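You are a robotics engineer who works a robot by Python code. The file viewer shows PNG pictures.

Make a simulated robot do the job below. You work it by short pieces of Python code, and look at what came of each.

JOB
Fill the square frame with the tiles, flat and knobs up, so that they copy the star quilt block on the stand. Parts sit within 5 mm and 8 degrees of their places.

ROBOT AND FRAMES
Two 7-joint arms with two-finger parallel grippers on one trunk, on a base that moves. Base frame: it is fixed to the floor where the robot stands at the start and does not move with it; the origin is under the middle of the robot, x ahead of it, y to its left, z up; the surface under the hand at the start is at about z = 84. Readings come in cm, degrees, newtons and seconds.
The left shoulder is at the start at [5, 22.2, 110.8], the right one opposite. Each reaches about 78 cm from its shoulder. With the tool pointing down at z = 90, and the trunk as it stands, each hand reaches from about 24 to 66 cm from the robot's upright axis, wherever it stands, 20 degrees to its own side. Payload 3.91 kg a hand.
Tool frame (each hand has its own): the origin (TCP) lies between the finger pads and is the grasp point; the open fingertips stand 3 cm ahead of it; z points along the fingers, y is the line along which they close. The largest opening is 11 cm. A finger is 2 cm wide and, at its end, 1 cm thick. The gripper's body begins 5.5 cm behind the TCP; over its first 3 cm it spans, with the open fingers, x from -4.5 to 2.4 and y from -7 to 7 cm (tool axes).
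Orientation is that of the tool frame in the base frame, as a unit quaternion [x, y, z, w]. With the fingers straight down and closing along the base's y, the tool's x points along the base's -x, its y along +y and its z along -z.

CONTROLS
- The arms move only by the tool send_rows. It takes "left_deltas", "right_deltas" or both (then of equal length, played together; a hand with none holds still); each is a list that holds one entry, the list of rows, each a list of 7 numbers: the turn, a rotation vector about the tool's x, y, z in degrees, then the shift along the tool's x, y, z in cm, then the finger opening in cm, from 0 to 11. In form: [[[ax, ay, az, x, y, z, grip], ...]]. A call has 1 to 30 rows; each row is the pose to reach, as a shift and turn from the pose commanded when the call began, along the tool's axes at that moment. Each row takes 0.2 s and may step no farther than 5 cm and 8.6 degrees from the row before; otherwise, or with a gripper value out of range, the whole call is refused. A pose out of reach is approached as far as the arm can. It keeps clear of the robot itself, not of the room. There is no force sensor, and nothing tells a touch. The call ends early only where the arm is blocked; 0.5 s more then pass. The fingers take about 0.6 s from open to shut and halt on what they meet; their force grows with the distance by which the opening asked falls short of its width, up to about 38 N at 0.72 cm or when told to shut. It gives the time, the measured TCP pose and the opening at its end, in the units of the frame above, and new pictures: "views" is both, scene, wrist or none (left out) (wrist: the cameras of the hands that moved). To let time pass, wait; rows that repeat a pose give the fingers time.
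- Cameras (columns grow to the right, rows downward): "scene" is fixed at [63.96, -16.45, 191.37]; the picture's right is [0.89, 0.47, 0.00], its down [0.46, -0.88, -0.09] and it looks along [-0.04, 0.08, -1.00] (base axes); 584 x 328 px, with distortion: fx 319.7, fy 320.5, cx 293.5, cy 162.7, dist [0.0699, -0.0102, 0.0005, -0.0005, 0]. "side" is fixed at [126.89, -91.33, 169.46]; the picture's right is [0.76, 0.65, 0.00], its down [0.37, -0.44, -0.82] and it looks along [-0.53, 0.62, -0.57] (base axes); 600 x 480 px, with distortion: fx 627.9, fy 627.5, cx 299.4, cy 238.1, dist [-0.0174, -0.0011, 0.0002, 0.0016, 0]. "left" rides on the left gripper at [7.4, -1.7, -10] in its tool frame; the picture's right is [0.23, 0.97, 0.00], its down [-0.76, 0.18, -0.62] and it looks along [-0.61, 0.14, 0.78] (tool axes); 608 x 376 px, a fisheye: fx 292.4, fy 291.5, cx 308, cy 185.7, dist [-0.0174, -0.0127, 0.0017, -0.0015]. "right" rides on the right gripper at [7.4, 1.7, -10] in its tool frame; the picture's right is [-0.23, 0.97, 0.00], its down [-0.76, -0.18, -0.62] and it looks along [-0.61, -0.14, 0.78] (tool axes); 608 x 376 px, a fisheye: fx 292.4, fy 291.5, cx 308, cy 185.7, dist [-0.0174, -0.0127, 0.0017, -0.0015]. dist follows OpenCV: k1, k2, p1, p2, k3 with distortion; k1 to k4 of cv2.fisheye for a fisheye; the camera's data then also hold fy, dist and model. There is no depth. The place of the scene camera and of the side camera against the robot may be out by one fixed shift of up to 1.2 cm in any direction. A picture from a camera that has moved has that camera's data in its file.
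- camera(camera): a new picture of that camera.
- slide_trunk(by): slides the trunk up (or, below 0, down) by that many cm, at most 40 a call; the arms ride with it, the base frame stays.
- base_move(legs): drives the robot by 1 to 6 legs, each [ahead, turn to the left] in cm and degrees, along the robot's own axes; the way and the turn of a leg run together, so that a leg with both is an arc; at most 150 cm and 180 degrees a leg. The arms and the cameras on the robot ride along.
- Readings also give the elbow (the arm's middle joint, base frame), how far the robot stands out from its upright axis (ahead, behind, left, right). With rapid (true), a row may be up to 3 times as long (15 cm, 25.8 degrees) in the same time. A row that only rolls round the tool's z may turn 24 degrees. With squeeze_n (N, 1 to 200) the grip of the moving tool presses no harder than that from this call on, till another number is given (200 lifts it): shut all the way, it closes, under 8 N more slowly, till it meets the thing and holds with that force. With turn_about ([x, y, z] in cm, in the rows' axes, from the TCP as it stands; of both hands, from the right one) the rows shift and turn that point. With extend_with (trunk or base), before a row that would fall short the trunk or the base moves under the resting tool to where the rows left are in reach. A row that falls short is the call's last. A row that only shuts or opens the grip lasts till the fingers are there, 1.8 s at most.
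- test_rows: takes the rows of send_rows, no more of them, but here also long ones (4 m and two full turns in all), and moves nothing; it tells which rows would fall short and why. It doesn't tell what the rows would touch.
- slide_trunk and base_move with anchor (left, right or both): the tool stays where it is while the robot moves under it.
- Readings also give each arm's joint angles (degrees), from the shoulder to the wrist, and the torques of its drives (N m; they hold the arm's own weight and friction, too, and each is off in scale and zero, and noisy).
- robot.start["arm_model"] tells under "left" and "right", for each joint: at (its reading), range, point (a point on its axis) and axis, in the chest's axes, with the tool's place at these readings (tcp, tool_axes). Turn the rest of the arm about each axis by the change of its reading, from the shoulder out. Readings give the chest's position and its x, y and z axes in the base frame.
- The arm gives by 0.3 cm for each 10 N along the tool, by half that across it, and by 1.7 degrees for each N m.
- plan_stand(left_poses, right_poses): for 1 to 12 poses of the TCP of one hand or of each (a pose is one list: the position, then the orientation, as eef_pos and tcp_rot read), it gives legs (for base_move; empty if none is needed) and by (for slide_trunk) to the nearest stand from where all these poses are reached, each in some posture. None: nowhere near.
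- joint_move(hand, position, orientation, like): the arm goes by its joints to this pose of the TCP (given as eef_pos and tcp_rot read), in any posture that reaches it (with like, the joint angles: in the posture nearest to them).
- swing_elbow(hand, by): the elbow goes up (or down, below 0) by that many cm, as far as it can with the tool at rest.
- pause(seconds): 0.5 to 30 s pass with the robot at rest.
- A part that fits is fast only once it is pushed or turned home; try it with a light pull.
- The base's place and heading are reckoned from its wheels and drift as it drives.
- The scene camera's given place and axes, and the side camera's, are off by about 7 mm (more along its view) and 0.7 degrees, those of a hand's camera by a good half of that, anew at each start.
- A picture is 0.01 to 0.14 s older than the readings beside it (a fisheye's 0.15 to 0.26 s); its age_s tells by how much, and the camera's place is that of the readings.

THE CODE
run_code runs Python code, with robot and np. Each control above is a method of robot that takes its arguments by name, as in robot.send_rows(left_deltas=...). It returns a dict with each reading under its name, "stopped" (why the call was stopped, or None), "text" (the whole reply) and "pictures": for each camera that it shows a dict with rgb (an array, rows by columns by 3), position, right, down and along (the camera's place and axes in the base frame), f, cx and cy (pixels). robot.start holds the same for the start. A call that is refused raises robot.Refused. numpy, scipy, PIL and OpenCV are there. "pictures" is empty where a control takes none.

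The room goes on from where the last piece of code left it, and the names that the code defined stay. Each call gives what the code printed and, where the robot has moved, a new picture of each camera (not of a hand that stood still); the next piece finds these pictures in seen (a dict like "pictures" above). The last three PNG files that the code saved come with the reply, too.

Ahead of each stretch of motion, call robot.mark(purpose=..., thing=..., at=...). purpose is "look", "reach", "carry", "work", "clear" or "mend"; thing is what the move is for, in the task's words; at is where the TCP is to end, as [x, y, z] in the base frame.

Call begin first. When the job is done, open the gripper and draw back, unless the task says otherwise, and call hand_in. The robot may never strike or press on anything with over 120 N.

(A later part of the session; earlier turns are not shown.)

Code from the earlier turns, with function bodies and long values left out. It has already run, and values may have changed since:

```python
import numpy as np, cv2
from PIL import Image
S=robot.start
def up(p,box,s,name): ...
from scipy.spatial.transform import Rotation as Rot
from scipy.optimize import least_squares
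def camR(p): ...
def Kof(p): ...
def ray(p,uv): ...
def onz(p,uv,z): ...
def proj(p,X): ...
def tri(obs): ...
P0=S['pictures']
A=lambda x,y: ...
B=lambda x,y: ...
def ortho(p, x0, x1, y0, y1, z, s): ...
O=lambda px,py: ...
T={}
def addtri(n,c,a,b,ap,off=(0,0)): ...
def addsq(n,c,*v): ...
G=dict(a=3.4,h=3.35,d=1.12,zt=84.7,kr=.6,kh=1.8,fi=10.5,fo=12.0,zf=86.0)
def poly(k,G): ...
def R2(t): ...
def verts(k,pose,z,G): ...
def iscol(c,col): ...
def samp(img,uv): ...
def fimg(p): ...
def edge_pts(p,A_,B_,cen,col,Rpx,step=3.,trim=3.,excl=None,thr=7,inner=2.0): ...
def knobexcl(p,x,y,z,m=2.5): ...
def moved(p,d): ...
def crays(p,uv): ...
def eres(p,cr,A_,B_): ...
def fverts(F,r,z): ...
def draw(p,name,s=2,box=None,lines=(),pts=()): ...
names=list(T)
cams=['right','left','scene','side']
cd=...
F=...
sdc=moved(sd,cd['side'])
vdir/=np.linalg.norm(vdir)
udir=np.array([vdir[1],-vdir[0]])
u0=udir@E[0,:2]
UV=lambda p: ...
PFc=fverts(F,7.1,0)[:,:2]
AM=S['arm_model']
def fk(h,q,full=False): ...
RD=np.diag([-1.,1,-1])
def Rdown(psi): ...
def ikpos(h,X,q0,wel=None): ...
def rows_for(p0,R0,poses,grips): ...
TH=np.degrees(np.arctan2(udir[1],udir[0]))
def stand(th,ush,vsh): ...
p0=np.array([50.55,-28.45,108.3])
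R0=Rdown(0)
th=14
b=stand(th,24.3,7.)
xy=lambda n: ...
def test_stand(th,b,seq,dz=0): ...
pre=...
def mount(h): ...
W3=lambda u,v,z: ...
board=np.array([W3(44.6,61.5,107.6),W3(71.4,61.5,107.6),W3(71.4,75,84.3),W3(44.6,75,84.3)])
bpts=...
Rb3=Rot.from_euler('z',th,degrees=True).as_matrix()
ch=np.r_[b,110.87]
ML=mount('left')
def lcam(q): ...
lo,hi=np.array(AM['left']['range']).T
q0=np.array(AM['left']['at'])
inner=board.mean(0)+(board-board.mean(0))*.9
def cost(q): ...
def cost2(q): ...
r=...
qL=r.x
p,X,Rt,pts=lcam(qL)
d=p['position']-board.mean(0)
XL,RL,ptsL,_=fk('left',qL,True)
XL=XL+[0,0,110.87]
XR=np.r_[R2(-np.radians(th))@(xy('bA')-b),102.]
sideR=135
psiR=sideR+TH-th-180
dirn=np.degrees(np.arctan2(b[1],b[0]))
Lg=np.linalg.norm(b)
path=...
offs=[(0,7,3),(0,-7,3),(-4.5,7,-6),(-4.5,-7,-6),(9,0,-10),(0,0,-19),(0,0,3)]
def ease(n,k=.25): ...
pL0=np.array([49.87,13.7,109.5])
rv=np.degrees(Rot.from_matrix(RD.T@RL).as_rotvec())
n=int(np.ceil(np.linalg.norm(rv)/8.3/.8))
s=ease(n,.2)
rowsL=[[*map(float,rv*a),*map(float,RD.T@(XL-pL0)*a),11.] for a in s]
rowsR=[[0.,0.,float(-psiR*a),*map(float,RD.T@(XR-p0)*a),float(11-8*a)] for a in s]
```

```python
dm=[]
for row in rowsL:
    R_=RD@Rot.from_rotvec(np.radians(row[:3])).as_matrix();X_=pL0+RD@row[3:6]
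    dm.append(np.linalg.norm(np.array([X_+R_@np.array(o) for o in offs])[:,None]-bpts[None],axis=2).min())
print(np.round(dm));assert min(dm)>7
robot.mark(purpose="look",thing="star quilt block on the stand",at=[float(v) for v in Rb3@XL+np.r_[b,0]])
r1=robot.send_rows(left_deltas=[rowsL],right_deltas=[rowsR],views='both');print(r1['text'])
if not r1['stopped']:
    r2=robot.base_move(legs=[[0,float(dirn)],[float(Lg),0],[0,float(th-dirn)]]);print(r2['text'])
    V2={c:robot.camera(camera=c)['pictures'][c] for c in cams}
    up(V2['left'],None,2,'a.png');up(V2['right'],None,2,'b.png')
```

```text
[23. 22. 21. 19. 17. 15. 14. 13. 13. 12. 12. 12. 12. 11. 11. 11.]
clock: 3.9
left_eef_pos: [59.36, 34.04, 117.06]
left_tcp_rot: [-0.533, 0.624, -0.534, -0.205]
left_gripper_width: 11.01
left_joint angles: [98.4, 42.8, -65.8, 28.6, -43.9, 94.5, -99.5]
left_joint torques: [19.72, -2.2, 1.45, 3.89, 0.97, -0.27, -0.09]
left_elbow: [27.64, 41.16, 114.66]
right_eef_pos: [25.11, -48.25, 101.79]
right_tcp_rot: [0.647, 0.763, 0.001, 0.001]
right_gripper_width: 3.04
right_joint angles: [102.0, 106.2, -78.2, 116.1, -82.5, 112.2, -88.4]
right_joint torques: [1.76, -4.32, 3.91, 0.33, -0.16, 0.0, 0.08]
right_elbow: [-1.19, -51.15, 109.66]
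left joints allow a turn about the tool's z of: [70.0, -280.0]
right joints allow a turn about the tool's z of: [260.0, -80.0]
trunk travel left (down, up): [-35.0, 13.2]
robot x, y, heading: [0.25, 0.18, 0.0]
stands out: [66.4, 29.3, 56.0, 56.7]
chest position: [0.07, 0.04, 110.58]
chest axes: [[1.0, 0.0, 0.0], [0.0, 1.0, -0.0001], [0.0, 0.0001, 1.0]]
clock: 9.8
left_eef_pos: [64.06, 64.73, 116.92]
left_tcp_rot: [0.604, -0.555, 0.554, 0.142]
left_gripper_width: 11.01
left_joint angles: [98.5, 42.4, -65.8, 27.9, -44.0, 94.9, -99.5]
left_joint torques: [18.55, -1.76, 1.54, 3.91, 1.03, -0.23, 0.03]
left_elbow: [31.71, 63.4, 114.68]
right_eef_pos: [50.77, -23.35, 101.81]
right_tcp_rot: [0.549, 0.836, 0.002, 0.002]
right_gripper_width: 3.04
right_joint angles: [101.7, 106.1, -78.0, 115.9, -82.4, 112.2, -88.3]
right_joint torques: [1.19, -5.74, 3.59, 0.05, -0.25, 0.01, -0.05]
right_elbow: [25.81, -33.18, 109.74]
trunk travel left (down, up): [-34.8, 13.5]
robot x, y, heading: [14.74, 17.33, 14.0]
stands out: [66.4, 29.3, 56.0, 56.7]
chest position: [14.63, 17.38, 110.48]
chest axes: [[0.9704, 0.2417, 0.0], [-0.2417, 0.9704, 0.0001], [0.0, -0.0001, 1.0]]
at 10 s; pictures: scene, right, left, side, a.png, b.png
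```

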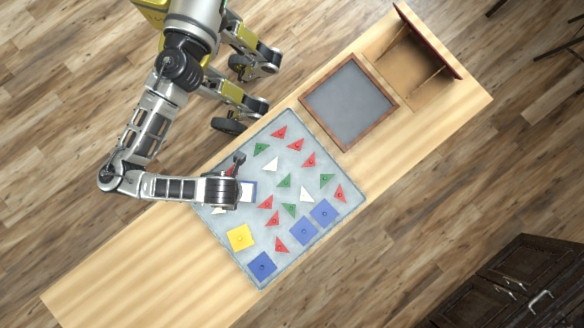

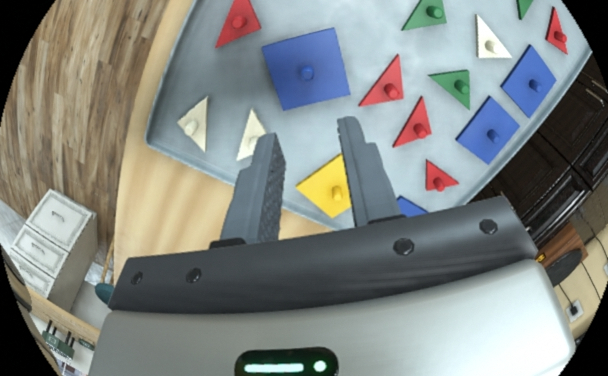

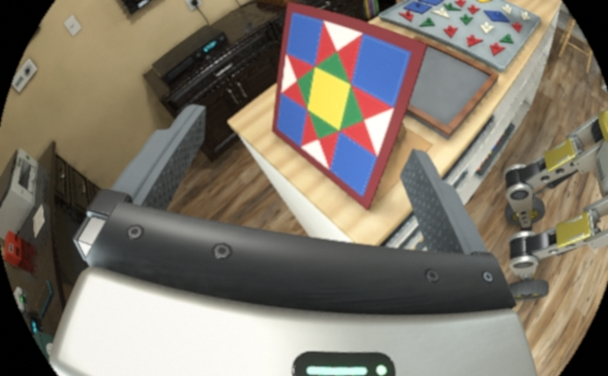

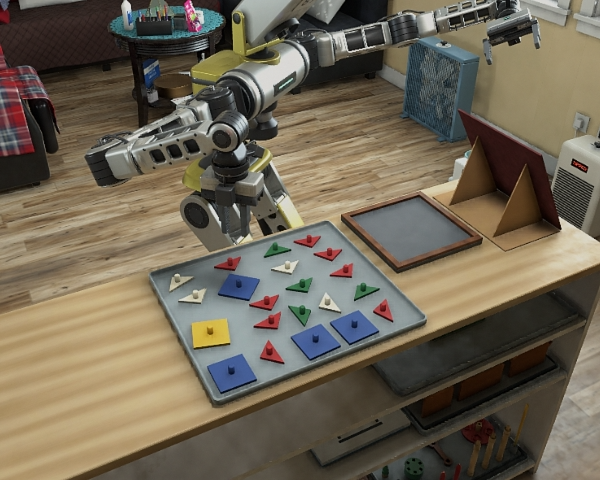

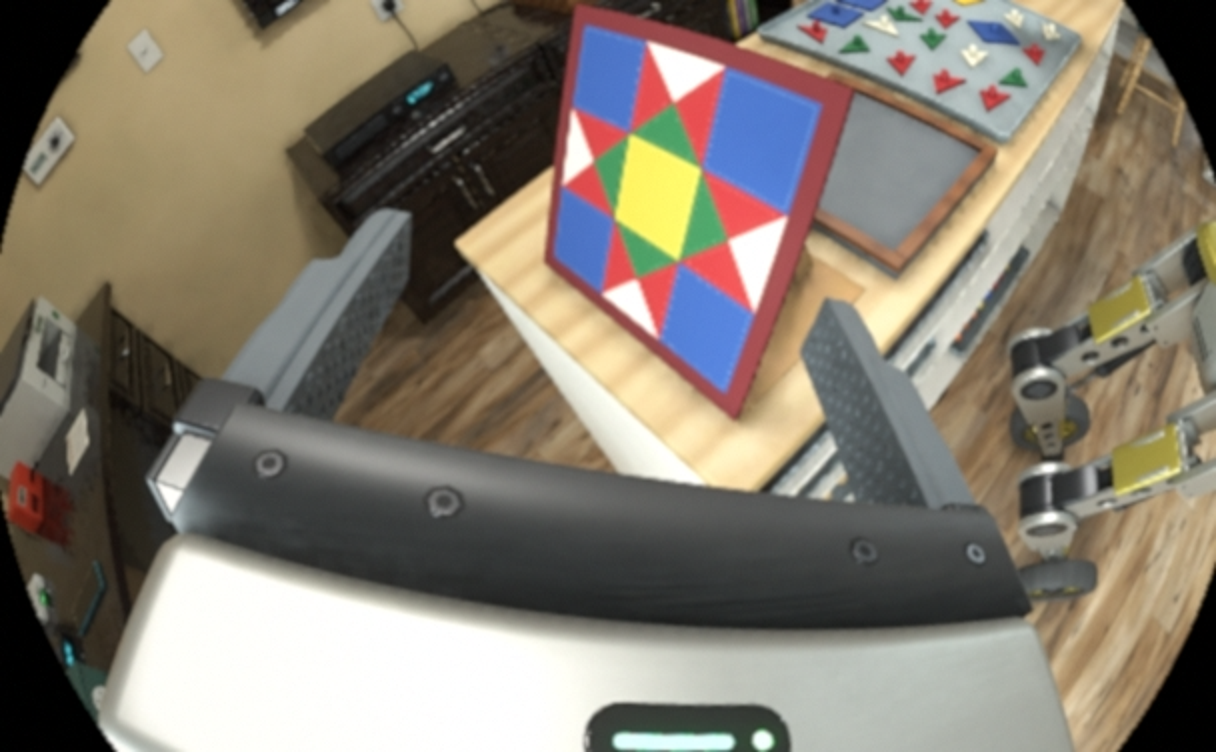

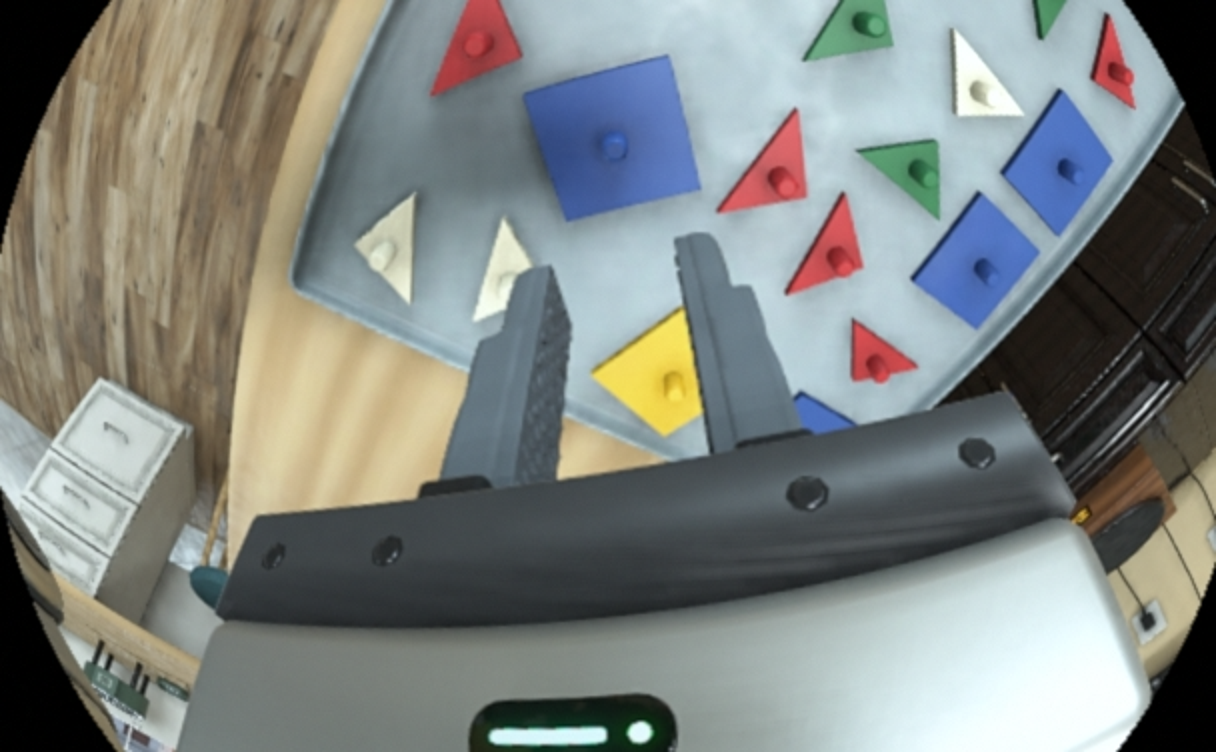

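```python
def stack(cam,n=4):
    ps=[robot.camera(camera=cam)['pictures'][cam] for _ in range(n)]
    p=dict(ps[-1]);p['fl']=np.mean([q['rgb'].astype(np.float32) for q in ps],0);p['rgb']=p['fl'].round().astype(np.uint8);return p,ps
v1,ps=stack('right');print([q['position'] for q in ps],np.std(ps[0]['rgb'].astype(float)-ps[1]['rgb']))
def crop(p,box,s,gam=1):
    im=p['rgb'][box[1]:box[3],box[0]:box[2]];im=(255*(im/255.)**gam).astype(np.uint8)
    return cv2.resize(im,None,fx=s,fy=s,interpolation=cv2.INTER_CUBIC)
Image.fromarray(np.hstack([crop(v1,(230,105,390,205),8,.8)])).save('a.png')
Image.fromarray(np.hstack([crop(P0['right'],(160,140,240,240),8,.7),crop(P0['right'],(400,90,480,190),8,.7)])).save('b.png')
Image.fromarray(np.hstack([crop(v1,(205,0,355,115),6),crop(v1,(355,40,445,155),6)])).save('c.png')
```

```text
[array([ 49.33, -15.94, 111.94]), array([ 49.33, -15.94, 111.94]), array([ 49.33, -15.94, 111.94]), array([ 49.33, -15.94, 111.94])] 2.4532143816151
at 10 s; pictures: a.png, b.png, c.png
```

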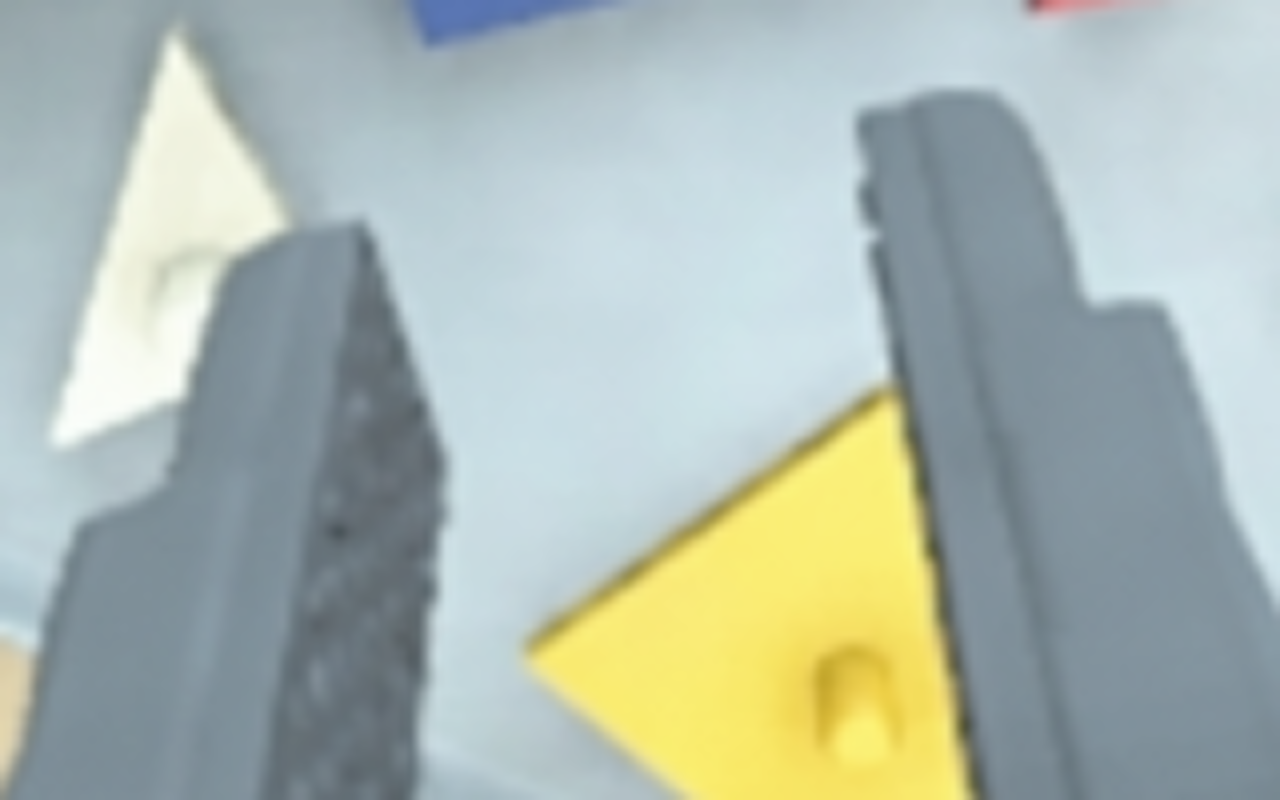

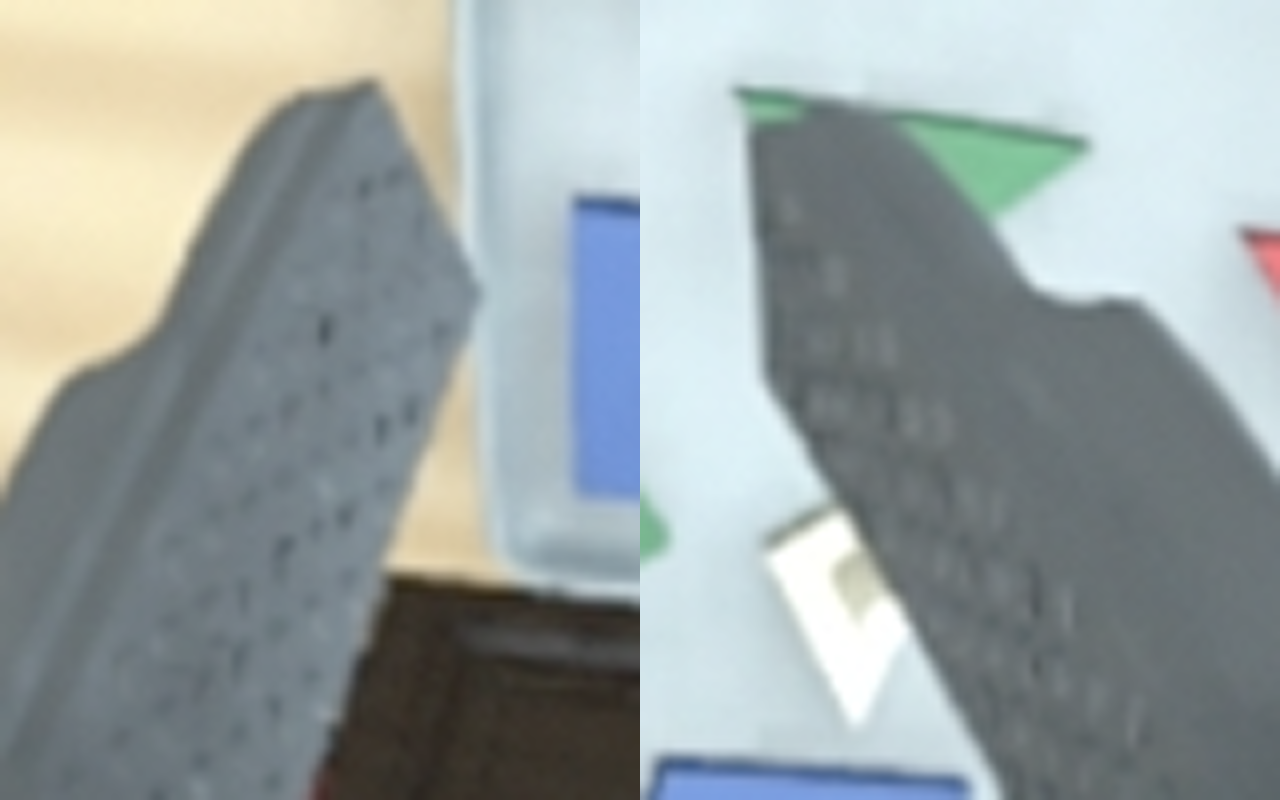

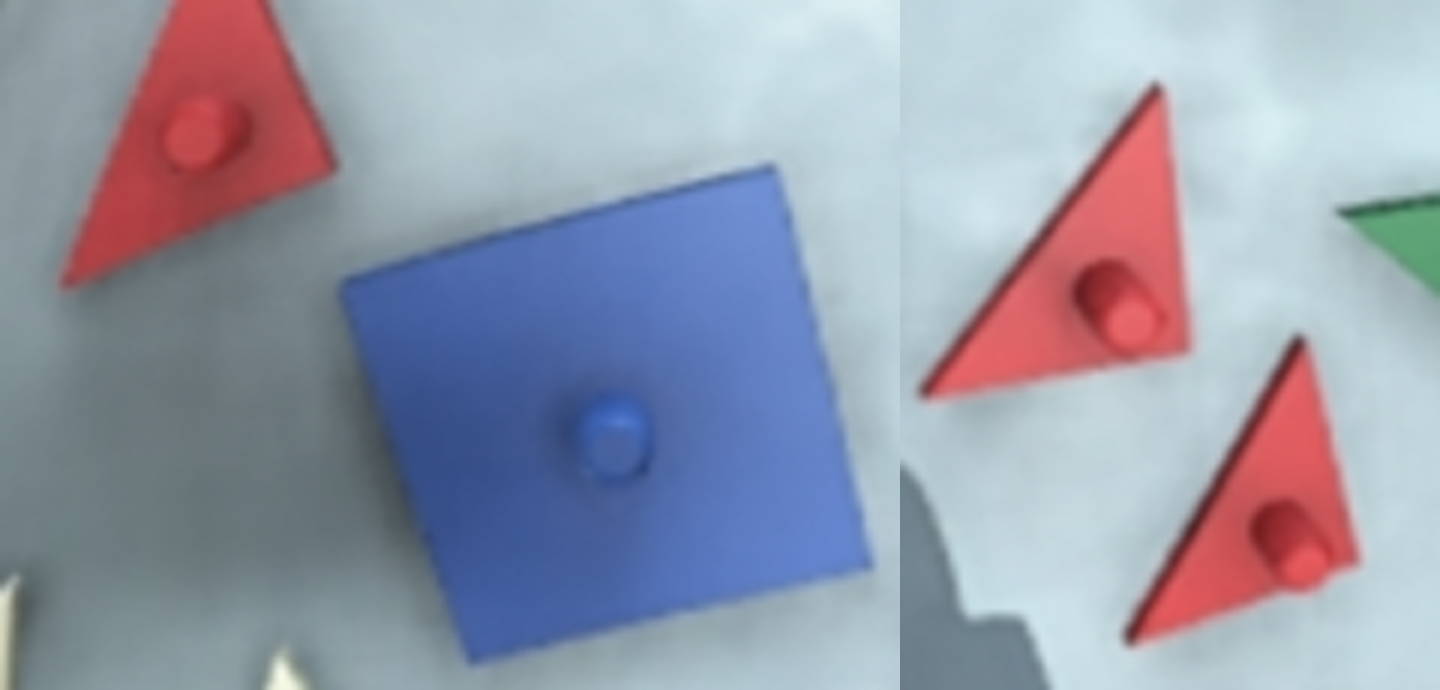

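```python
c8=lambda ox,oy,x,y:(ox+(x+.5)/8-.5,oy+(y+.5)/8-.5)
tips=[((1,-1,3.04),c8(230,105,362,222)),((-1,-1,3.04),c8(230,105,447,470)),((1,1,3.04),c8(230,105,860,112)),
      ((1,-1,11.03),c8(160,140,375,78)),((-1,-1,11.03),c8(160,140,481,293)),((1,1,11.03),c8(400,90,108,127)),((-1,1,11.03),c8(400,90,126,378))]
al=np.array([-7.4,-1.7,9.5]);MR=camR(P0['right'])@Rot.from_quat(S['right_tcp_rot']).as_matrix()
MR2=camR(v1)@Rot.from_quat(r2['right_tcp_rot']).as_matrix();print(np.degrees(Rot.from_matrix(MR.T@MR2).as_rotvec()));print(np.round(MR,4),np.round(MR2,4))
MR=Rot.from_matrix([MR,MR2]).mean().as_matrix()
HE0={k:P0['right'][k] for k in ('f','fy','cx','cy','dist','model')};HE0['position']=np.array([7.4,1.7,-10.]);HE0['right'],HE0['down'],HE0['along']=MR
def tipres(he,w,zt=3.,dg=0.):
    return (proj(he,[(a*w,b_*(g+dg)/2,zt) for (a,b_,g),_ in tips])-np.array([u for _,u in tips])).ravel()
print(tipres(HE0,1).round(1))
r=least_squares(lambda x:np.r_[tipres(moved(HE0,x[:6]),x[6],3,x[7])/.5,x[:6]/.25,(x[6]-1)/.1,x[7]/.05],np.r_[np.zeros(6),1,0]);print(r.x,r.fun[:14]*.5)
he_d=r.x[:6]
```

```text
[-0.38 -0.11 -0.07]
[[-0.23  0.97 -0.  ]
 [-0.76 -0.18 -0.62]
 [-0.61 -0.14  0.78]] [[-0.23  0.97  0.  ]
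 [-0.76 -0.18 -0.62]
 [-0.61 -0.14  0.78]]
[-0.1  0.8 -0.1  1.4 -3.   2.3 -1.1  0.6 -0.5  2.1 -1.1  2.  -1.7  4.3]
[-0.06 -0.08 -0.11 -0.19 -0.02  0.34  0.96  0.11] [ 0.45 -0.22  0.13 -1.   -0.71  0.44 -0.2  -0.06 -0.05  0.29  0.43 -0.14 -0.08  0.72]
at 10 s; pictures: none, as the robot has not moved
```

```python
def camfrom(he,X,Rt,img=None):
    p=dict(he);p['position']=X+Rt@he['position'];p['right'],p['down'],p['along']=camR(he)@Rt.T
    if img is not None: p['rgb']=img['rgb'];p['fl']=fimg(img)
    return p
def hullpts(p,X): return cv2.convexHull(proj(p,X).astype(np.float32)).reshape(-1,2)
def paint(m,h): cv2.fillConvexPoly(m,np.clip(np.round(h),-3000,3000).astype(np.int32),1)
def box(x0,x1,y0,y1,z0,z1): return np.array([(x,y,z) for x in (x0,x1) for y in (y0,y1) for z in (z0,z1)],float)
def gripmask(g):
    he=moved(HE0,he_d);m=np.zeros((376,608),np.uint8)
    for s in (1,-1):
        paint(m,hullpts(he,box(-1.03,1.03,s*(g/2),s*(g/2+1.1),0,3)));paint(m,hullpts(he,box(-1.1,1.15,s*(g/2),s*(g/2+1.6),-2,.6)));paint(m,hullpts(he,box(-1.2,1.2,s*(g/2),s*(g/2+1.9),-5,-1.2)))
    cv2.fillPoly(m,[np.array([(100,310),(122,255),(300,235),(420,212),(503,193),(545,250),(590,300),(607,375),(0,375),(0,310)],np.int32)],1)
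    yy,xx=np.mgrid[:376,:608];m[np.hypot(xx-308,yy-186)>290]=1
    return m
TH12=np.linspace(0,2*np.pi,12,endpoint=False)
def knobpts(x,y,z): 
    c=np.c_[x+G['kr']*np.cos(TH12),y+G['kr']*np.sin(TH12)];return np.r_[np.c_[c,np.full(12,z)],np.c_[c,np.full(12,z+G['kh'])]]
def mkexcl(m,dil=3):
    m=cv2.dilate(m,cv2.getStructuringElement(cv2.MORPH_ELLIPSE,(2*dil+1,2*dil+1)));H,W=m.shape
    return lambda uv:m[np.clip(np.round(uv[:,1]).astype(int),0,H-1),np.clip(np.round(uv[:,0]).astype(int),0,W-1)]>0
def infront(p,X): 
    c=(np.atleast_2d(X)-p['position'])@camR(p).T;return (np.arctan2(np.hypot(c[:,0],c[:,1]),c[:,2])<1.25).all()
def tz(t,g): return g['zp'] if t.get('in') else g['zt']
def collect(p,tiles,Rp,mask=None,frame=True,dil=3):
    m=np.zeros(p['rgb'].shape[:2],np.uint8) if mask is None else mask.copy();obs=[]
    vis=[n for n in tiles if infront(p,np.r_[T[n]['pose'][:2],G['zt']])]
    for n in vis: paint(m,hullpts(p,knobpts(*T[n]['pose'][:2],tz(T[n],G))))
    ex=mkexcl(m,dil)
    for n in vis:
        t=T[n];V=verts(t['k'],t['pose'],tz(t,G),G)
        for e in range(len(V)):
            u=edge_pts(p,V[e],V[(e+1)%len(V)],V.mean(0),t['c'],Rp,excl=ex,trim=4)
            if len(u): obs.append((n,e,crays(p,u),u))
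    if frame:
        for n,r,r2 in (('fi',G['fi'],30),('fo',G['fo'],1)):
            V=fverts(F,r,G['zf']);W=fverts(F,r2,G['zf'])
            for e in range(4):
                us=[]
                for k in range(3):
                    a=V[e]+(V[(e+1)%4]-V[e])*k/3;b_=V[e]+(V[(e+1)%4]-V[e])*(k+1)/3
                    if infront(p,[a,b_]): us.append(edge_pts(p,a,b_,(W[e]+W[(e+1)%4])/2,'f',Rp,step=4,trim=4,excl=ex))
                if us:
                    u=np.concatenate(us)
                    if len(u): obs.append((n,e,crays(p,u),u))
    return obs
def vres(p,obs,Vs):
    Rm=camR(p);Ns={};r=[np.zeros(0)]
    for n,e,cr,u in obs:
        if n not in Ns:
            a=Vs[n]-p['position'];N=np.cross(a,np.roll(a,-1,0));Ns[n]=(N/np.linalg.norm(N,axis=1)[:,None])@Rm.T*p['f']
        r.append(cr@Ns[n][e])
    return np.concatenate(r)
rob=lambda r,c=.5:np.sign(r)*np.sqrt(np.log1p((r/c)**2))*c
G['zp']=G['zt']+.2
def allV(g=None,poses={},F_=None):
    g=g or G;F_=F if F_ is None else F_
    Vs={n:verts(t['k'],poses.get(n,t['pose']),tz(t,g),g) for n,t in T.items()}
    Vs['fi']=fverts(F_,g['fi'],g['zf']);Vs['fo']=fverts(F_,g['fo'],g['zf']);return Vs
def locate(p,tiles,mask,Rps=(8,4,2),sig=(.5,.4),frame=True):
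    d=np.zeros(6);Vs=allV()
    for Rp in Rps:
        obs=collect(moved(p,d),tiles,Rp,mask,frame)
        d=least_squares(lambda x:np.r_[rob(vres(moved(p,x),obs,Vs),max(.5,Rp/4))/.8,x[:3]/sig[0],x[3:]/sig[1]],d).x
    res=vres(moved(p,d),obs,Vs);return moved(p,d),d,obs,res
HE=moved(HE0,he_d)
Xc=Rb3@XR+np.r_[14.7,17.35,0];Xc[2]=101.85;Rc=Rdown(psiR+14)
p1,d,obs,res=locate(camfrom(HE,Xc,Rc,v1),names,gripmask(3.04),(12,6,3,2),(1,1))
print(Xc,d,len(res),np.median(abs(res)))
draw(p1,'a.png',2.3,None,list(allV().values()),np.concatenate([o[3] for o in obs]))
Image.fromarray((v1['rgb']*(1-.4*gripmask(3.04)[...,None])).astype(np.uint8)).save('b.png')
```

```text
[ 50.8  -23.41 101.85] [ 0.21  0.75 -0.05  0.04 -0.31  0.04] 490 0.20582461859163476
at 10 s; pictures: a.png, b.png
```

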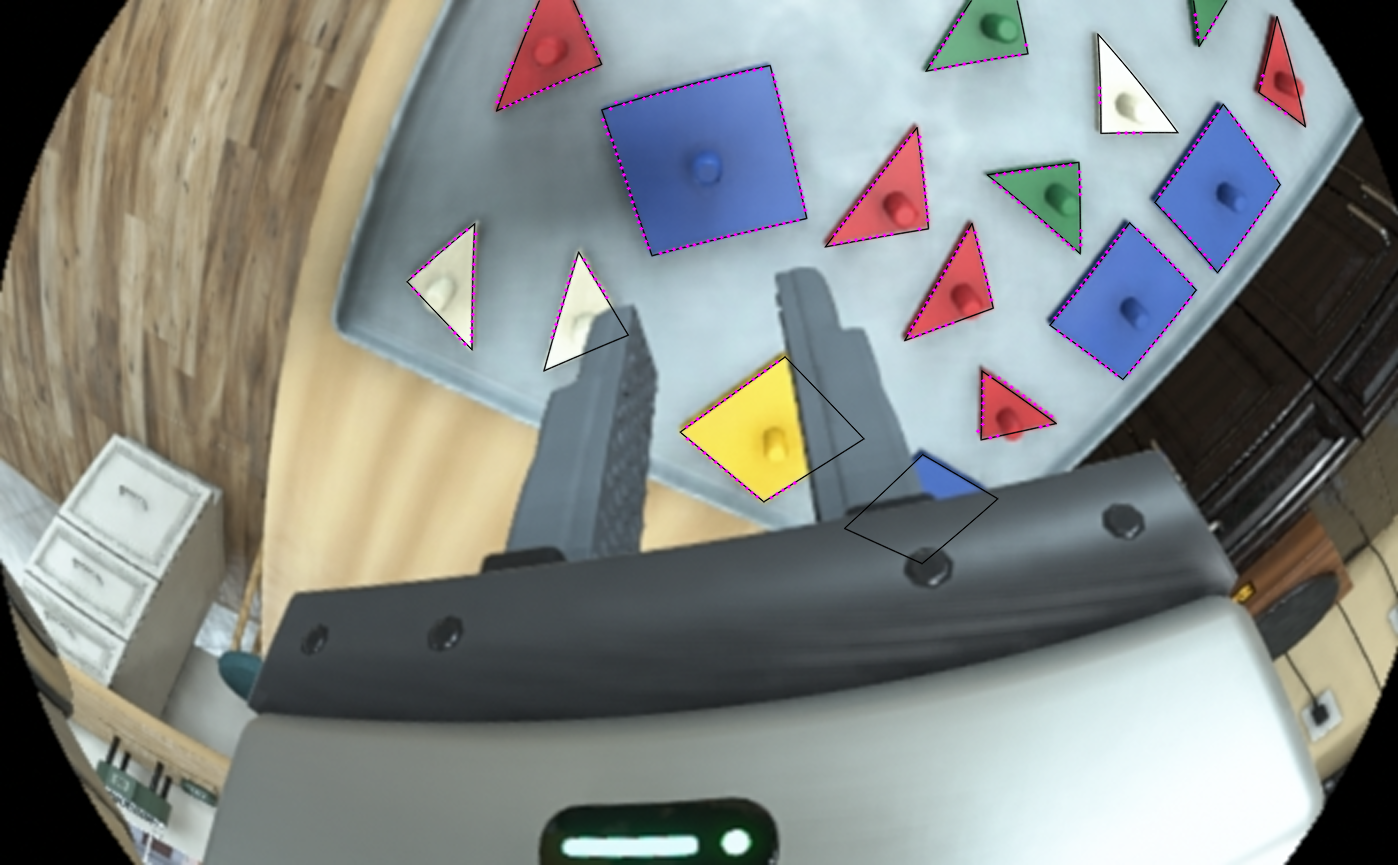

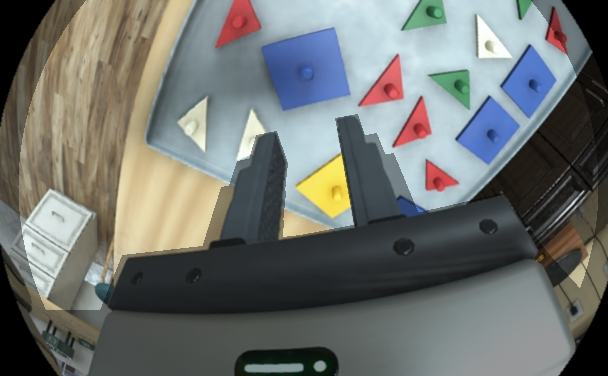

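```python
_isc=iscol
def iscol(c,col):
    if col=='w': return _isc(c,col)|(c.min(-1)>238)
    return _isc(c,col)
c6=lambda ox,oy,x,y:(ox+(x+.5)/6-.5,oy+(y+.5)/6-.5)
kt={'rH':c6(205,0,193,138),'bA':c6(205,0,615,448),'rD':c6(355,40,233,322),'rE':c6(355,40,401,563),'y':c8(230,105,862,733)}
for kh in (1.3,1.5,1.7):
    print(kh,[(n,(R2(-T[n]['pose'][2])@(onz(p1,u,G['zt']+kh)[0,:2]-T[n]['pose'][:2])).round(2).tolist()) for n,u in kt.items()])
```

```text
1.3 [('rH', [0.16, -0.1]), ('bA', [0.02, -0.01]), ('rD', [0.37, 0.07]), ('rE', [0.28, -0.04]), ('y', [-0.01, 0.06])]
1.5 [('rH', [0.2, -0.06]), ('bA', [0.0, -0.07]), ('rD', [0.27, 0.09]), ('rE', [0.16, 0.03]), ('y', [-0.11, -0.08])]
1.7 [('rH', [0.23, -0.02]), ('bA', [-0.01, -0.13]), ('rD', [0.18, 0.12]), ('rE', [0.04, 0.09]), ('y', [-0.2, -0.23])]
at 10 s; pictures: none, as the robot has not moved
```

```python
for n,t in T.items():
    if t['k']=='t': t['pose'][:2]+=R2(t['pose'][2])@[1.39-G['d'],0]
G['d']=1.39;G['kh']=1.55;G['kr']=.62
from scipy.sparse import lil_matrix
def bundle(views,free,gk,fitF=True,Rp=2.5,iters=2,tsig=.3,verbose=True):
    # views: dicts with p (prior camera), d, sig, mask, tiles, w
    global F
    for it in range(iters):
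        for v in views: v['obs']=collect(moved(v['p'],v['d']),v['tiles'],Rp,v['mask'],v.get('frame',True),v.get('dil',3))
        nv=len(views);nt=len(free)
        x0=np.r_[np.concatenate([v['d'] for v in views]),np.concatenate([T[n]['pose'] for n in free]+[np.zeros(0)]),F,[G[k] for k in gk]]
        o=6*nv+3*nt
        def f(x):
            g=dict(G);g.update(zip(gk,x[o+3:]));Vs=allV(g,{n:x[6*nv+3*i:6*nv+3*i+3] for i,n in enumerate(free)},x[o:o+3])
            r=[]
            for i,v in enumerate(views):
                d=x[6*i:6*i+6];r+=[rob(vres(moved(v['p'],d),v['obs'],Vs))/.8*v.get('w',1),d/np.repeat(v['sig'],3) if len(v['sig'])==2 else d/v['sig']]
            r+=[(x[6*nv:o]-x0[6*nv:o])/np.tile([tsig,tsig,tsig/3],nt),(x[o:o+3]-x0[o:o+3])*np.array([1,1,10])*(1 if fitF else 1e4),(x[o+3:]-x0[o+3:])]
            return np.concatenate(r)
        x=least_squares(f,x0,max_nfev=8).x
        for i,v in enumerate(views): v['d']=x[6*i:6*i+6]
        for i,n in enumerate(free): T[n]['pose']=x[6*nv+3*i:6*nv+3*i+3].copy()
        F=x[o:o+3].copy();G.update(zip(gk,map(float,x[o+3:])))
    if verbose:
        Vs=allV()
        for v in views: r=vres(moved(v['p'],v['d']),v['obs'],Vs);print(v['name'],v['d'],len(r),round(float(np.median(abs(r))),2) if len(r) else None)
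        print({k:round(float(G[k]),3) for k in G},F[:2],np.degrees(F[2]))
def mkview(name,p,sig,mask=None,d=None,w=1,tiles=None,**k): return dict(name=name,p=p,sig=sig,mask=mask,d=np.zeros(6) if d is None else np.array(d,float),w=w,tiles=list(tiles or names),**k)
views=[mkview('r0',camfrom(HE,p0,RD,P0['right']),(.12,.2),gripmask(11)),
       mkview('l0',P0['left'],(.27,.3),None,cd['left'],.6,dil=2),
       mkview('scene',stack('scene')[0],(.8,.45),None,cd['scene'],.5,[n for n in names if n not in('bA','rH','wC','wD')],dil=1),
       mkview('side',stack('side',6)[0],(.8,.45),None,cd['side'],.7,dil=1),
       mkview('r2',camfrom(HE,Xc,Rc,v1),np.array([1,1,.12,.2,.2,.6]),gripmask(3.04),d)]
pa=camfrom(HE,np.r_[XR[:2],101.85],Rdown(psiR),r1['pictures']['right']);_,da,_,_=locate(pa,names,gripmask(3.04),(6,3,2))
views.append(mkview('r1',pa,(.12,.2),gripmask(3.04),da))
bundle(views,names,['a','h','zt','fi','fo','zf'])
draw(moved(views[-1]['p'],views[-1]['d']),'a.png',2,None,list(allV().values()),np.concatenate([o[3] for o in views[-1]['obs']]))
```

```text
r0 [-0.08  0.03 -0.05  0.08 -0.01 -0.06] 569 0.14
l0 [ 0.09  0.    0.31  0.26 -0.03 -0.16] 553 0.18
scene [ 0.47  0.67 -1.85  0.2  -0.25  0.94] 311 0.2
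side [ 0.64 -0.68  0.17 -0.15 -0.23  0.29] 476 0.11
r2 [ 0.3   0.74  0.03  0.05 -0.21 -0.09] 531 0.16
r1 [-0.  0. -0.  0. -0. -0.] 0 None
{'a': 3.437, 'h': 3.386, 'd': 1.39, 'zt': 85.006, 'kr': 0.62, 'kh': 1.55, 'fi': 10.589, 'fo': 11.991, 'zf': 85.702, 'zp': 85.128} [66.5  19.23] -21.193542663774227
Traceback (most recent call last):
  File "code16", line 38, in <module>
    draw(moved(views[-1]['p'],views[-1]['d']),'a.png',2,None,list(allV().values()),np.concatenate([o[3] for o in views[-1]['obs']]))
                                                                                   ~~~~~~~~~~~~~~^^^^^^^^^^^^^^^^^^^^^^^^^^^^^^^^^^
ValueError: need at least one array to concatenate
at 10 s; pictures: none, as the robot has not moved
```

```python
import random,math
SL={}
for i,(a,b_) in enumerate([(1,1),(1,-1),(-1,1),(-1,-1)]): SL['B%d'%i]=dict(c='b',xy=np.array([a,b_])*7.06,yaw=0,pre=[],off=-np.array([a,b_])*.15)
for ph in (0,90,180,270):
    Rp_=R2(np.radians(ph));d_=G['d']
    nb=[k for k in SL if k[0]=='B' and SL[k]['xy']@Rp_[:,0]>0]
    SL['W%d'%ph]=dict(c='w',xy=Rp_@[10.5-d_,0],yaw=ph+180,pre=nb,off=Rp_@[-.15,0])
    for s in (1,-1): SL['R%d%s'%(ph,'+-'[s<0])]=dict(c='r',xy=Rp_@[7.09,s*(3.5-d_)],yaw=ph-90*s,pre=['W%d'%ph],off=Rp_@[-.25,-s*.07])
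    SL['G%d'%ph]=dict(c='g',xy=Rp_@[3.66+d_,0],yaw=ph,pre=['R%d+'%ph,'R%d-'%ph],off=Rp_@[-.2,0])
SL['Y']=dict(c='y',xy=np.zeros(2),yaw=0,pre=[k for k in SL],off=np.zeros(2))
FH=np.degrees(F[2]);SH=np.array([14.9,18.1])+R2(np.radians(14))@[5,-22.2]
def hfore(p):
    v=p-SH;return np.degrees(np.arctan2(v[1],v[0])+np.arccos(min(1,np.linalg.norm(v)/58.5)))-FH
slotxy=lambda k:F[:2]+R2(F[2])@SL[k]['xy']
hs={k:hfore(slotxy(k)) for k in SL};ht={n:hfore(T[n]['pose'][:2]) for n in T};ty={n:np.degrees(T[n]['pose'][2])-FH for n in T}
def options(k,n):
    out=[];left=SL[k]['xy'][1]>4
    for side in ((0,90,180) if T[n]['k']=='t' else range(0,181,15)):
        if left and 35<side<145: continue
        if abs(side-hs[k])>135: continue
        if k in('W0','W180') and side==90: continue
        if k=='W270' and side!=90: continue
        per=360 if T[n]['k']=='t' else 90
        for m in range(-5,6):
            dl=SL[k]['yaw']-ty[n]+m*per
            if abs(dl)<=(200 if per==360 else 50) and abs(side-dl-ht[n])<=140: out.append((side-dl,side))
    return out
OPT={(k,n):options(k,n) for k in SL for n in T if T[n]['c']==SL[k]['c']}
def evalplan(order,asg,ret=False):
    st={135.:(0.,[])}
    for k in order:
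        o=OPT[k,asg[k]]
        if not o: return 1e9
        new={}
        for pk,pl in o:
            c,h=min(((c+abs(pk-s)+max(0,abs(pk-s)-95)+abs(pl-pk)+max(0,abs(pl-pk)-95),h) for s,(c,h) in st.items()),key=lambda z:z[0])
            if pl not in new or c<new[pl][0]: new[pl]=(c,h+[(k,asg[k],pk,pl)] if ret else h)
        st=new
    c,h=min(st.values(),key=lambda z:z[0]);return (c,h) if ret else c
def valid(order):
    pos={k:i for i,k in enumerate(order)};return all(pos[p]<pos[k] for k in order for p in SL[k]['pre']) and all(k[0]=='B' for k in order[:4])
best=(1e9,)
for seed in range(3):
    random.seed(seed);order=list(SL);order[0],order[3]=order[3],order[0];pool={c:[n for n in T if T[n]['c']==c] for c in 'bwrgy'};asg={k:pool[SL[k]['c']].pop(0) for k in order};cur=evalplan(order,asg);N=14000
    for it in range(N):
        o2,a2=list(order),dict(asg)
        if random.random()<.5:
            k=o2.pop(random.randrange(21));o2.insert(random.randrange(21),k)
            if not valid(o2): continue
        else:
            k1=random.choice(o2);k2=random.choice([k for k in o2 if SL[k]['c']==SL[k1]['c']]);a2[k1],a2[k2]=a2[k2],a2[k1]
        if a2[o2[0]]!='bA': continue
        c=evalplan(o2,a2)
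        if c<cur or random.random()<math.exp(max(-50,(cur-c)/(60*(1-it/N)+1))): order,asg,cur=o2,a2,c
        if cur<best[0]: best=(cur,list(order),dict(asg))
    print(cur)
c,PLAN=evalplan(best[1],best[2],True)
for k,n,pk,pl in PLAN: print(k,n,round(pk),pl,'j7',round(ht[n]-pk),round(hs[k]-pl))
```

```text
915.3048758710697
915.3048758710697
922.5542682608527
B3 bA 106 60 j7 -68 41
B1 bD 48 45 j7 -19 28
B0 bB 34 30 j7 -13 33
B2 bC 29 30 j7 -38 65
W0 wD 19 0 j7 -3 66
W90 wB -2 0 j7 46 78
R90+ rD 0 0 j7 37 85
W180 wA -2 0 j7 64 103
W270 wC 10 90 j7 10 -3
R270+ rG 68 0 j7 -31 83
R180+ rE 11 90 j7 17 10
R270- rH 95 90 j7 -50 1
R0- rC 100 180 j7 -35 -108
R180- rB 166 90 j7 -88 9
G270 gD 94 180 j7 -41 -93
G180 gA 176 180 j7 -103 -84
R0+ rA 170 90 j7 -83 -21
R90- rF 91 0 j7 -81 76
G90 gC 1 0 j7 35 83
G0 gB 5 0 j7 48 75
Y y -2 15 j7 13 71
at 10 s; pictures: none, as the robot has not moved
```

```python
views.pop()
def toolpose(p):
    Rt=camR(p).T@camR(HE);X=p['position']-Rt@HE['position'];Y=Rt@RD
    psi=np.degrees(np.arctan2(Y[1,0],Y[0,0]));tilt=np.degrees(Rot.from_matrix(Rt@Rdown(psi).T).as_rotvec())[:2];return X,psi,tilt
wrap=lambda a,per=360:(a+per/2)%per-per/2
X,psi,tilt=toolpose(moved(views[-1]['p'],views[-1]['d']));print(X,psi,tilt)
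C=np.r_[X,psi];OD=np.r_[X[:2]-[50.78,-23.38],0]
side2psi=lambda s:s+np.degrees(F[2])-180
LOG=[];GRIP=3.0
def go(poses,grips,purpose,thing,**kw):
    global C,GRIP,last
    R_=Rdown(C[3]);rows=[[0.,0.,float(-(q[3]-C[3])),*map(float,R_.T@(np.array(q[:3])-C[:3])),float(g)] for q,g in zip(poses,grips)]
    robot.mark(purpose=purpose,thing=thing,at=[round(float(v),1) for v in np.array(poses[-1][:3])-OD])
    last=robot.send_rows(right_deltas=[rows],**kw)
    if last['stopped'] or 'short' in last['text']: print(last['text']);raise RuntimeError('stopped')
    C=np.array(poses[-1],float);GRIP=grips[-1];return last
def trap(t,T_,r):
    r=min(r,T_/2);t=np.clip(t,0,T_);v=1/(T_-r)
    return np.where(t<r,.5*v*t*t/r,np.where(t>T_-r,1-.5*v*(T_-t)**2/r,v*(t-r/2)))
def arc(C0,C1,zt,t0=.4,Tu=.7,Td=.9,lead=.4):
    D=np.linalg.norm(C1[:2]-C0[:2]);Th=max(D/22.5,abs(C1[3]-C0[3])/41.5,.5)+.5
    n=int(np.ceil((t0+Th-lead+Td)/.2));Th=n*.2-t0+lead-Td;t=(np.arange(n)+1)*.2
    h=trap(t-t0,Th,.5);z=C0[2]+(zt-C0[2])*trap(t,Tu,.25)+(C1[2]-zt)*trap(t-(n*.2-Td),Td,.4)
    return [np.r_[C0[:2]+(C1[:2]-C0[:2])*a,b_,C0[3]+(C1[3]-C0[3])*a] for a,b_ in zip(h,z)]
def line(C0,C1,n): return [C0+(C1-C0)*a for a in ease(n,.35)]
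TN={'b':'blue square tile','y':'yellow square tile','r':'red triangle tile','g':'green triangle tile','w':'white triangle tile'}
k,n,pk,pl=PLAN[0]
tgt=np.r_[T[n]['pose'][:2],G['zt']+6.0,side2psi(pk)];print(C,tgt)
ps=line(C,tgt,7);r=go(ps,[3.0]*7,'reach',TN['b']);print(r['text'])
im,_=stack('right',3)
p,d,obs,res=locate(camfrom(HE,C[:3],Rdown(C[3]),im),names,gripmask(3.04),(8,4,2));print(d,len(res),np.median(abs(res)),toolpose(p))
views.append(mkview('h1',camfrom(HE,C[:3],Rdown(C[3]),im),(.15,.3),gripmask(3.04),d))
draw(p,'a.png',2.3,None,list(allV().values()),np.concatenate([o[3] for o in obs]))
```

```text
[ 51.12 -22.67 101.88] -66.51052505117715 [ 0.05 -0.21]
[ 51.12 -22.67 101.88 -66.51] [ 51.08 -22.81  91.01 -95.06]
clock: 11.5
left_eef_pos: [64.08, 64.7, 116.92]
left_tcp_rot: [0.604, -0.555, 0.554, 0.142]
left_gripper_width: 11.01
left_joint angles: [98.1, 42.8, -65.7, 28.5, -43.9, 94.6, -99.5]
left_joint torques: [19.17, -1.76, 1.02, 3.1, 0.99, -0.23, -0.07]
left_elbow: [31.55, 63.88, 114.64]
right_eef_pos: [50.59, -23.6, 91.03]
right_tcp_rot: [0.737, 0.676, 0.002, 0.0]
right_gripper_width: 3.04
right_joint angles: [89.8, 111.0, -91.4, 119.5, -90.6, 88.4, -62.5]
right_joint torques: [0.97, -0.84, 4.02, 1.05, -0.27, -0.06, -0.03]
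right_elbow: [23.14, -32.56, 110.87]
right joints allow a turn about the tool's z of: [230.0, -110.0]
trunk travel left (down, up): [-34.8, 13.5]
robot x, y, heading: [14.74, 17.33, 14.0]
stands out: [66.4, 29.3, 56.0, 55.9]
chest position: [14.65, 17.33, 110.73]
chest axes: [[0.9705, 0.2412, 0.0], [-0.2412, 0.9705, 0.0], [0.0, 0.0, 1.0]]
[ 0.08 -0.09  0.39 -0.05  0.16  0.62] 447 0.15402216291071788 (array([ 51.2 , -22.93,  91.41]), np.float64(-94.43542988349462), array([-0.05,  0.16]))
at 12 s; pictures: scene, right, side, a.png
```

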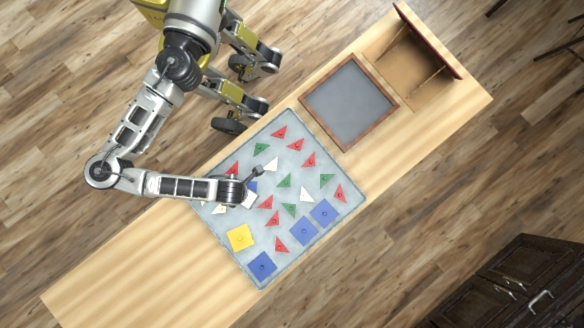

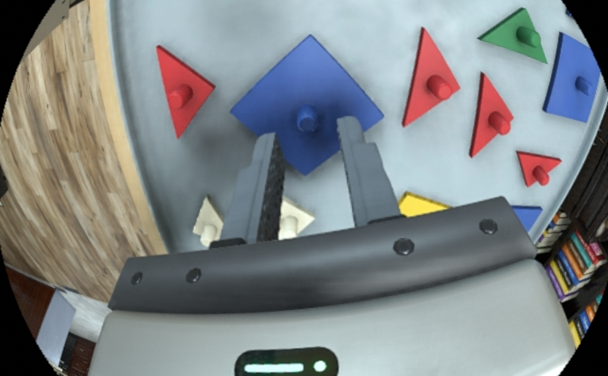

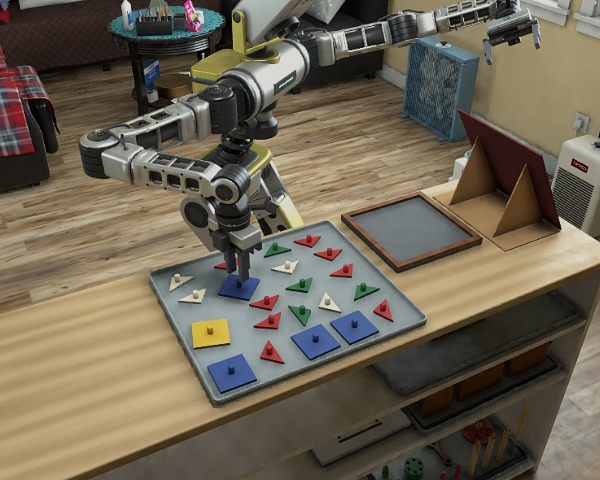

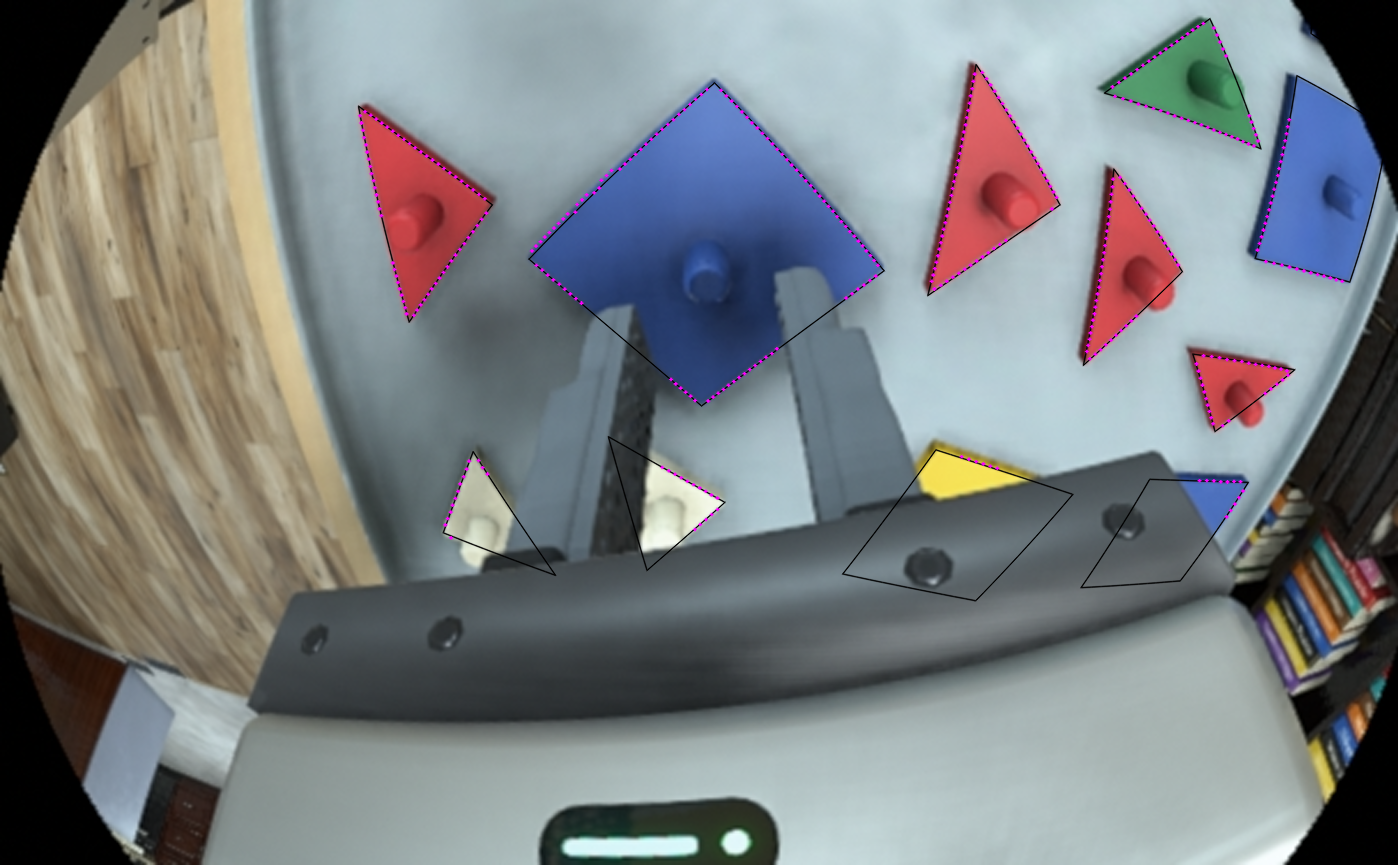

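```python
for i in range(3):
    rr=robot.camera(camera='right');im=rr['pictures']['right']
    p,d,obs,res=locate(camfrom(HE,C[:3],Rdown(C[3]),im),names,gripmask(3.04),(6,3,2));print(rr.get('clock'),im['age_s'],im['position'],d,np.median(abs(res)),toolpose(p))
print(rr['text'])
im=r['pictures']['right'] if 'right' in r['pictures'] else None
print(r['pictures'].keys())
```

```text
None 0.211 [ 52.87 -16.36 101.22] [ 0.08 -0.09  0.39 -0.05  0.16  0.62] 0.14799100374745333 (array([ 51.2 , -22.93,  91.41]), np.float64(-94.43631447833675), array([-0.05,  0.16]))
None 0.211 [ 52.87 -16.36 101.22] [ 0.08 -0.09  0.39 -0.05  0.16  0.62] 0.15761879521420682 (array([ 51.2 , -22.93,  91.41]), np.float64(-94.43577440333316), array([-0.05,  0.16]))
None 0.211 [ 52.87 -16.36 101.22] [ 0.08 -0.09  0.39 -0.06  0.16  0.62] 0.16053686651218468 (array([ 51.2 , -22.93,  91.41]), np.float64(-94.43635423684582), array([-0.06,  0.16]))
taken
dict_keys([])
at 12 s; pictures: none, as the robot has not moved
```

```python
for v in views:
    if v['name'] in('r2','h1'): v['sig']=np.array([1,1,1,.5,.5,1.])
bundle(views,names,['a','h','zt','fi','fo','zf'],Rp=2)
for v in views:
    if v['name'] in('r0','r2','h1'): print(v['name'],toolpose(moved(v['p'],v['d'])))
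for rd in (S,r1,r2,r):
    X,Rt=fk('right',rd['right_joint angles']);Ra=np.array(rd['chest axes']).T
    X=Ra@X+rd['chest position'];Y=Ra@Rt@RD;print(X,np.degrees(np.arctan2(Y[1,0],Y[0,0])),rd['right_eef_pos'])
```

```text
r0 [-0.08  0.02 -0.04  0.07 -0.04 -0.08] 569 0.13
l0 [ 0.11 -0.02  0.33  0.27 -0.05 -0.18] 545 0.18
scene [ 0.48  0.66 -1.82  0.2  -0.25  0.92] 310 0.21
side [ 0.64 -0.71  0.15 -0.15 -0.21  0.26] 473 0.11
r2 [ 0.31  0.69  0.08  0.11 -0.23 -0.11] 530 0.17
h1 [ 0.09 -0.11  0.45 -0.02  0.14  0.61] 445 0.11
{'a': 3.434, 'h': 3.382, 'd': 1.39, 'zt': 85.048, 'kr': 0.62, 'kh': 1.55, 'fi': 10.589, 'fo': 11.99, 'zf': 85.745, 'zp': 85.128} [66.53 19.2 ] -21.21493088040992
r0 (array([ 50.48, -28.42, 108.27]), np.float64(-0.08376592247138792), array([ 0.07, -0.04]))
r2 (array([ 51.13, -22.7 , 101.92]), np.float64(-66.53769163108583), array([ 0.11, -0.23]))
h1 (array([ 51.21, -22.95,  91.46]), np.float64(-94.45140371540244), array([-0.02,  0.14]))
[ 50.53 -28.46 108.33] 0.04473491500304607 [50.44, -28.38, 108.16]
[ 25.18 -48.17 101.85] -80.57648064203516 [25.11, -48.25, 101.79]
[ 50.69 -23.35 101.75] -66.74922566274974 [50.77, -23.35, 101.81]
[ 50.61 -23.59  90.97] -95.0348491787686 [50.59, -23.6, 91.03]
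at 12 s; pictures: none, as the robot has not moved
```

```python
rp=robot.pause(seconds=0.5);print(rp['clock'],rp['right_eef_pos'],rp['right_tcp_rot'])
im,_=stack('right',3)
p,d,obs,res=locate(camfrom(HE,C[:3],Rdown(C[3]),im),names,gripmask(3.04),(6,3,2));print(im['position'],d,np.median(abs(res)),toolpose(p))
```

```text
12.0 [50.71, -23.7, 91.09] [0.74, 0.673, 0.002, -0.001]
[ 53.07 -16.51 101.17] [ 0.07 -0.05  0.13 -0.02 -0.    0.16] 0.09149385887229937 (array([ 51.17, -22.87,  91.14]), np.float64(-94.90393719559835), array([-0.02, -0.  ]))
at 12 s; pictures: scene, side
```

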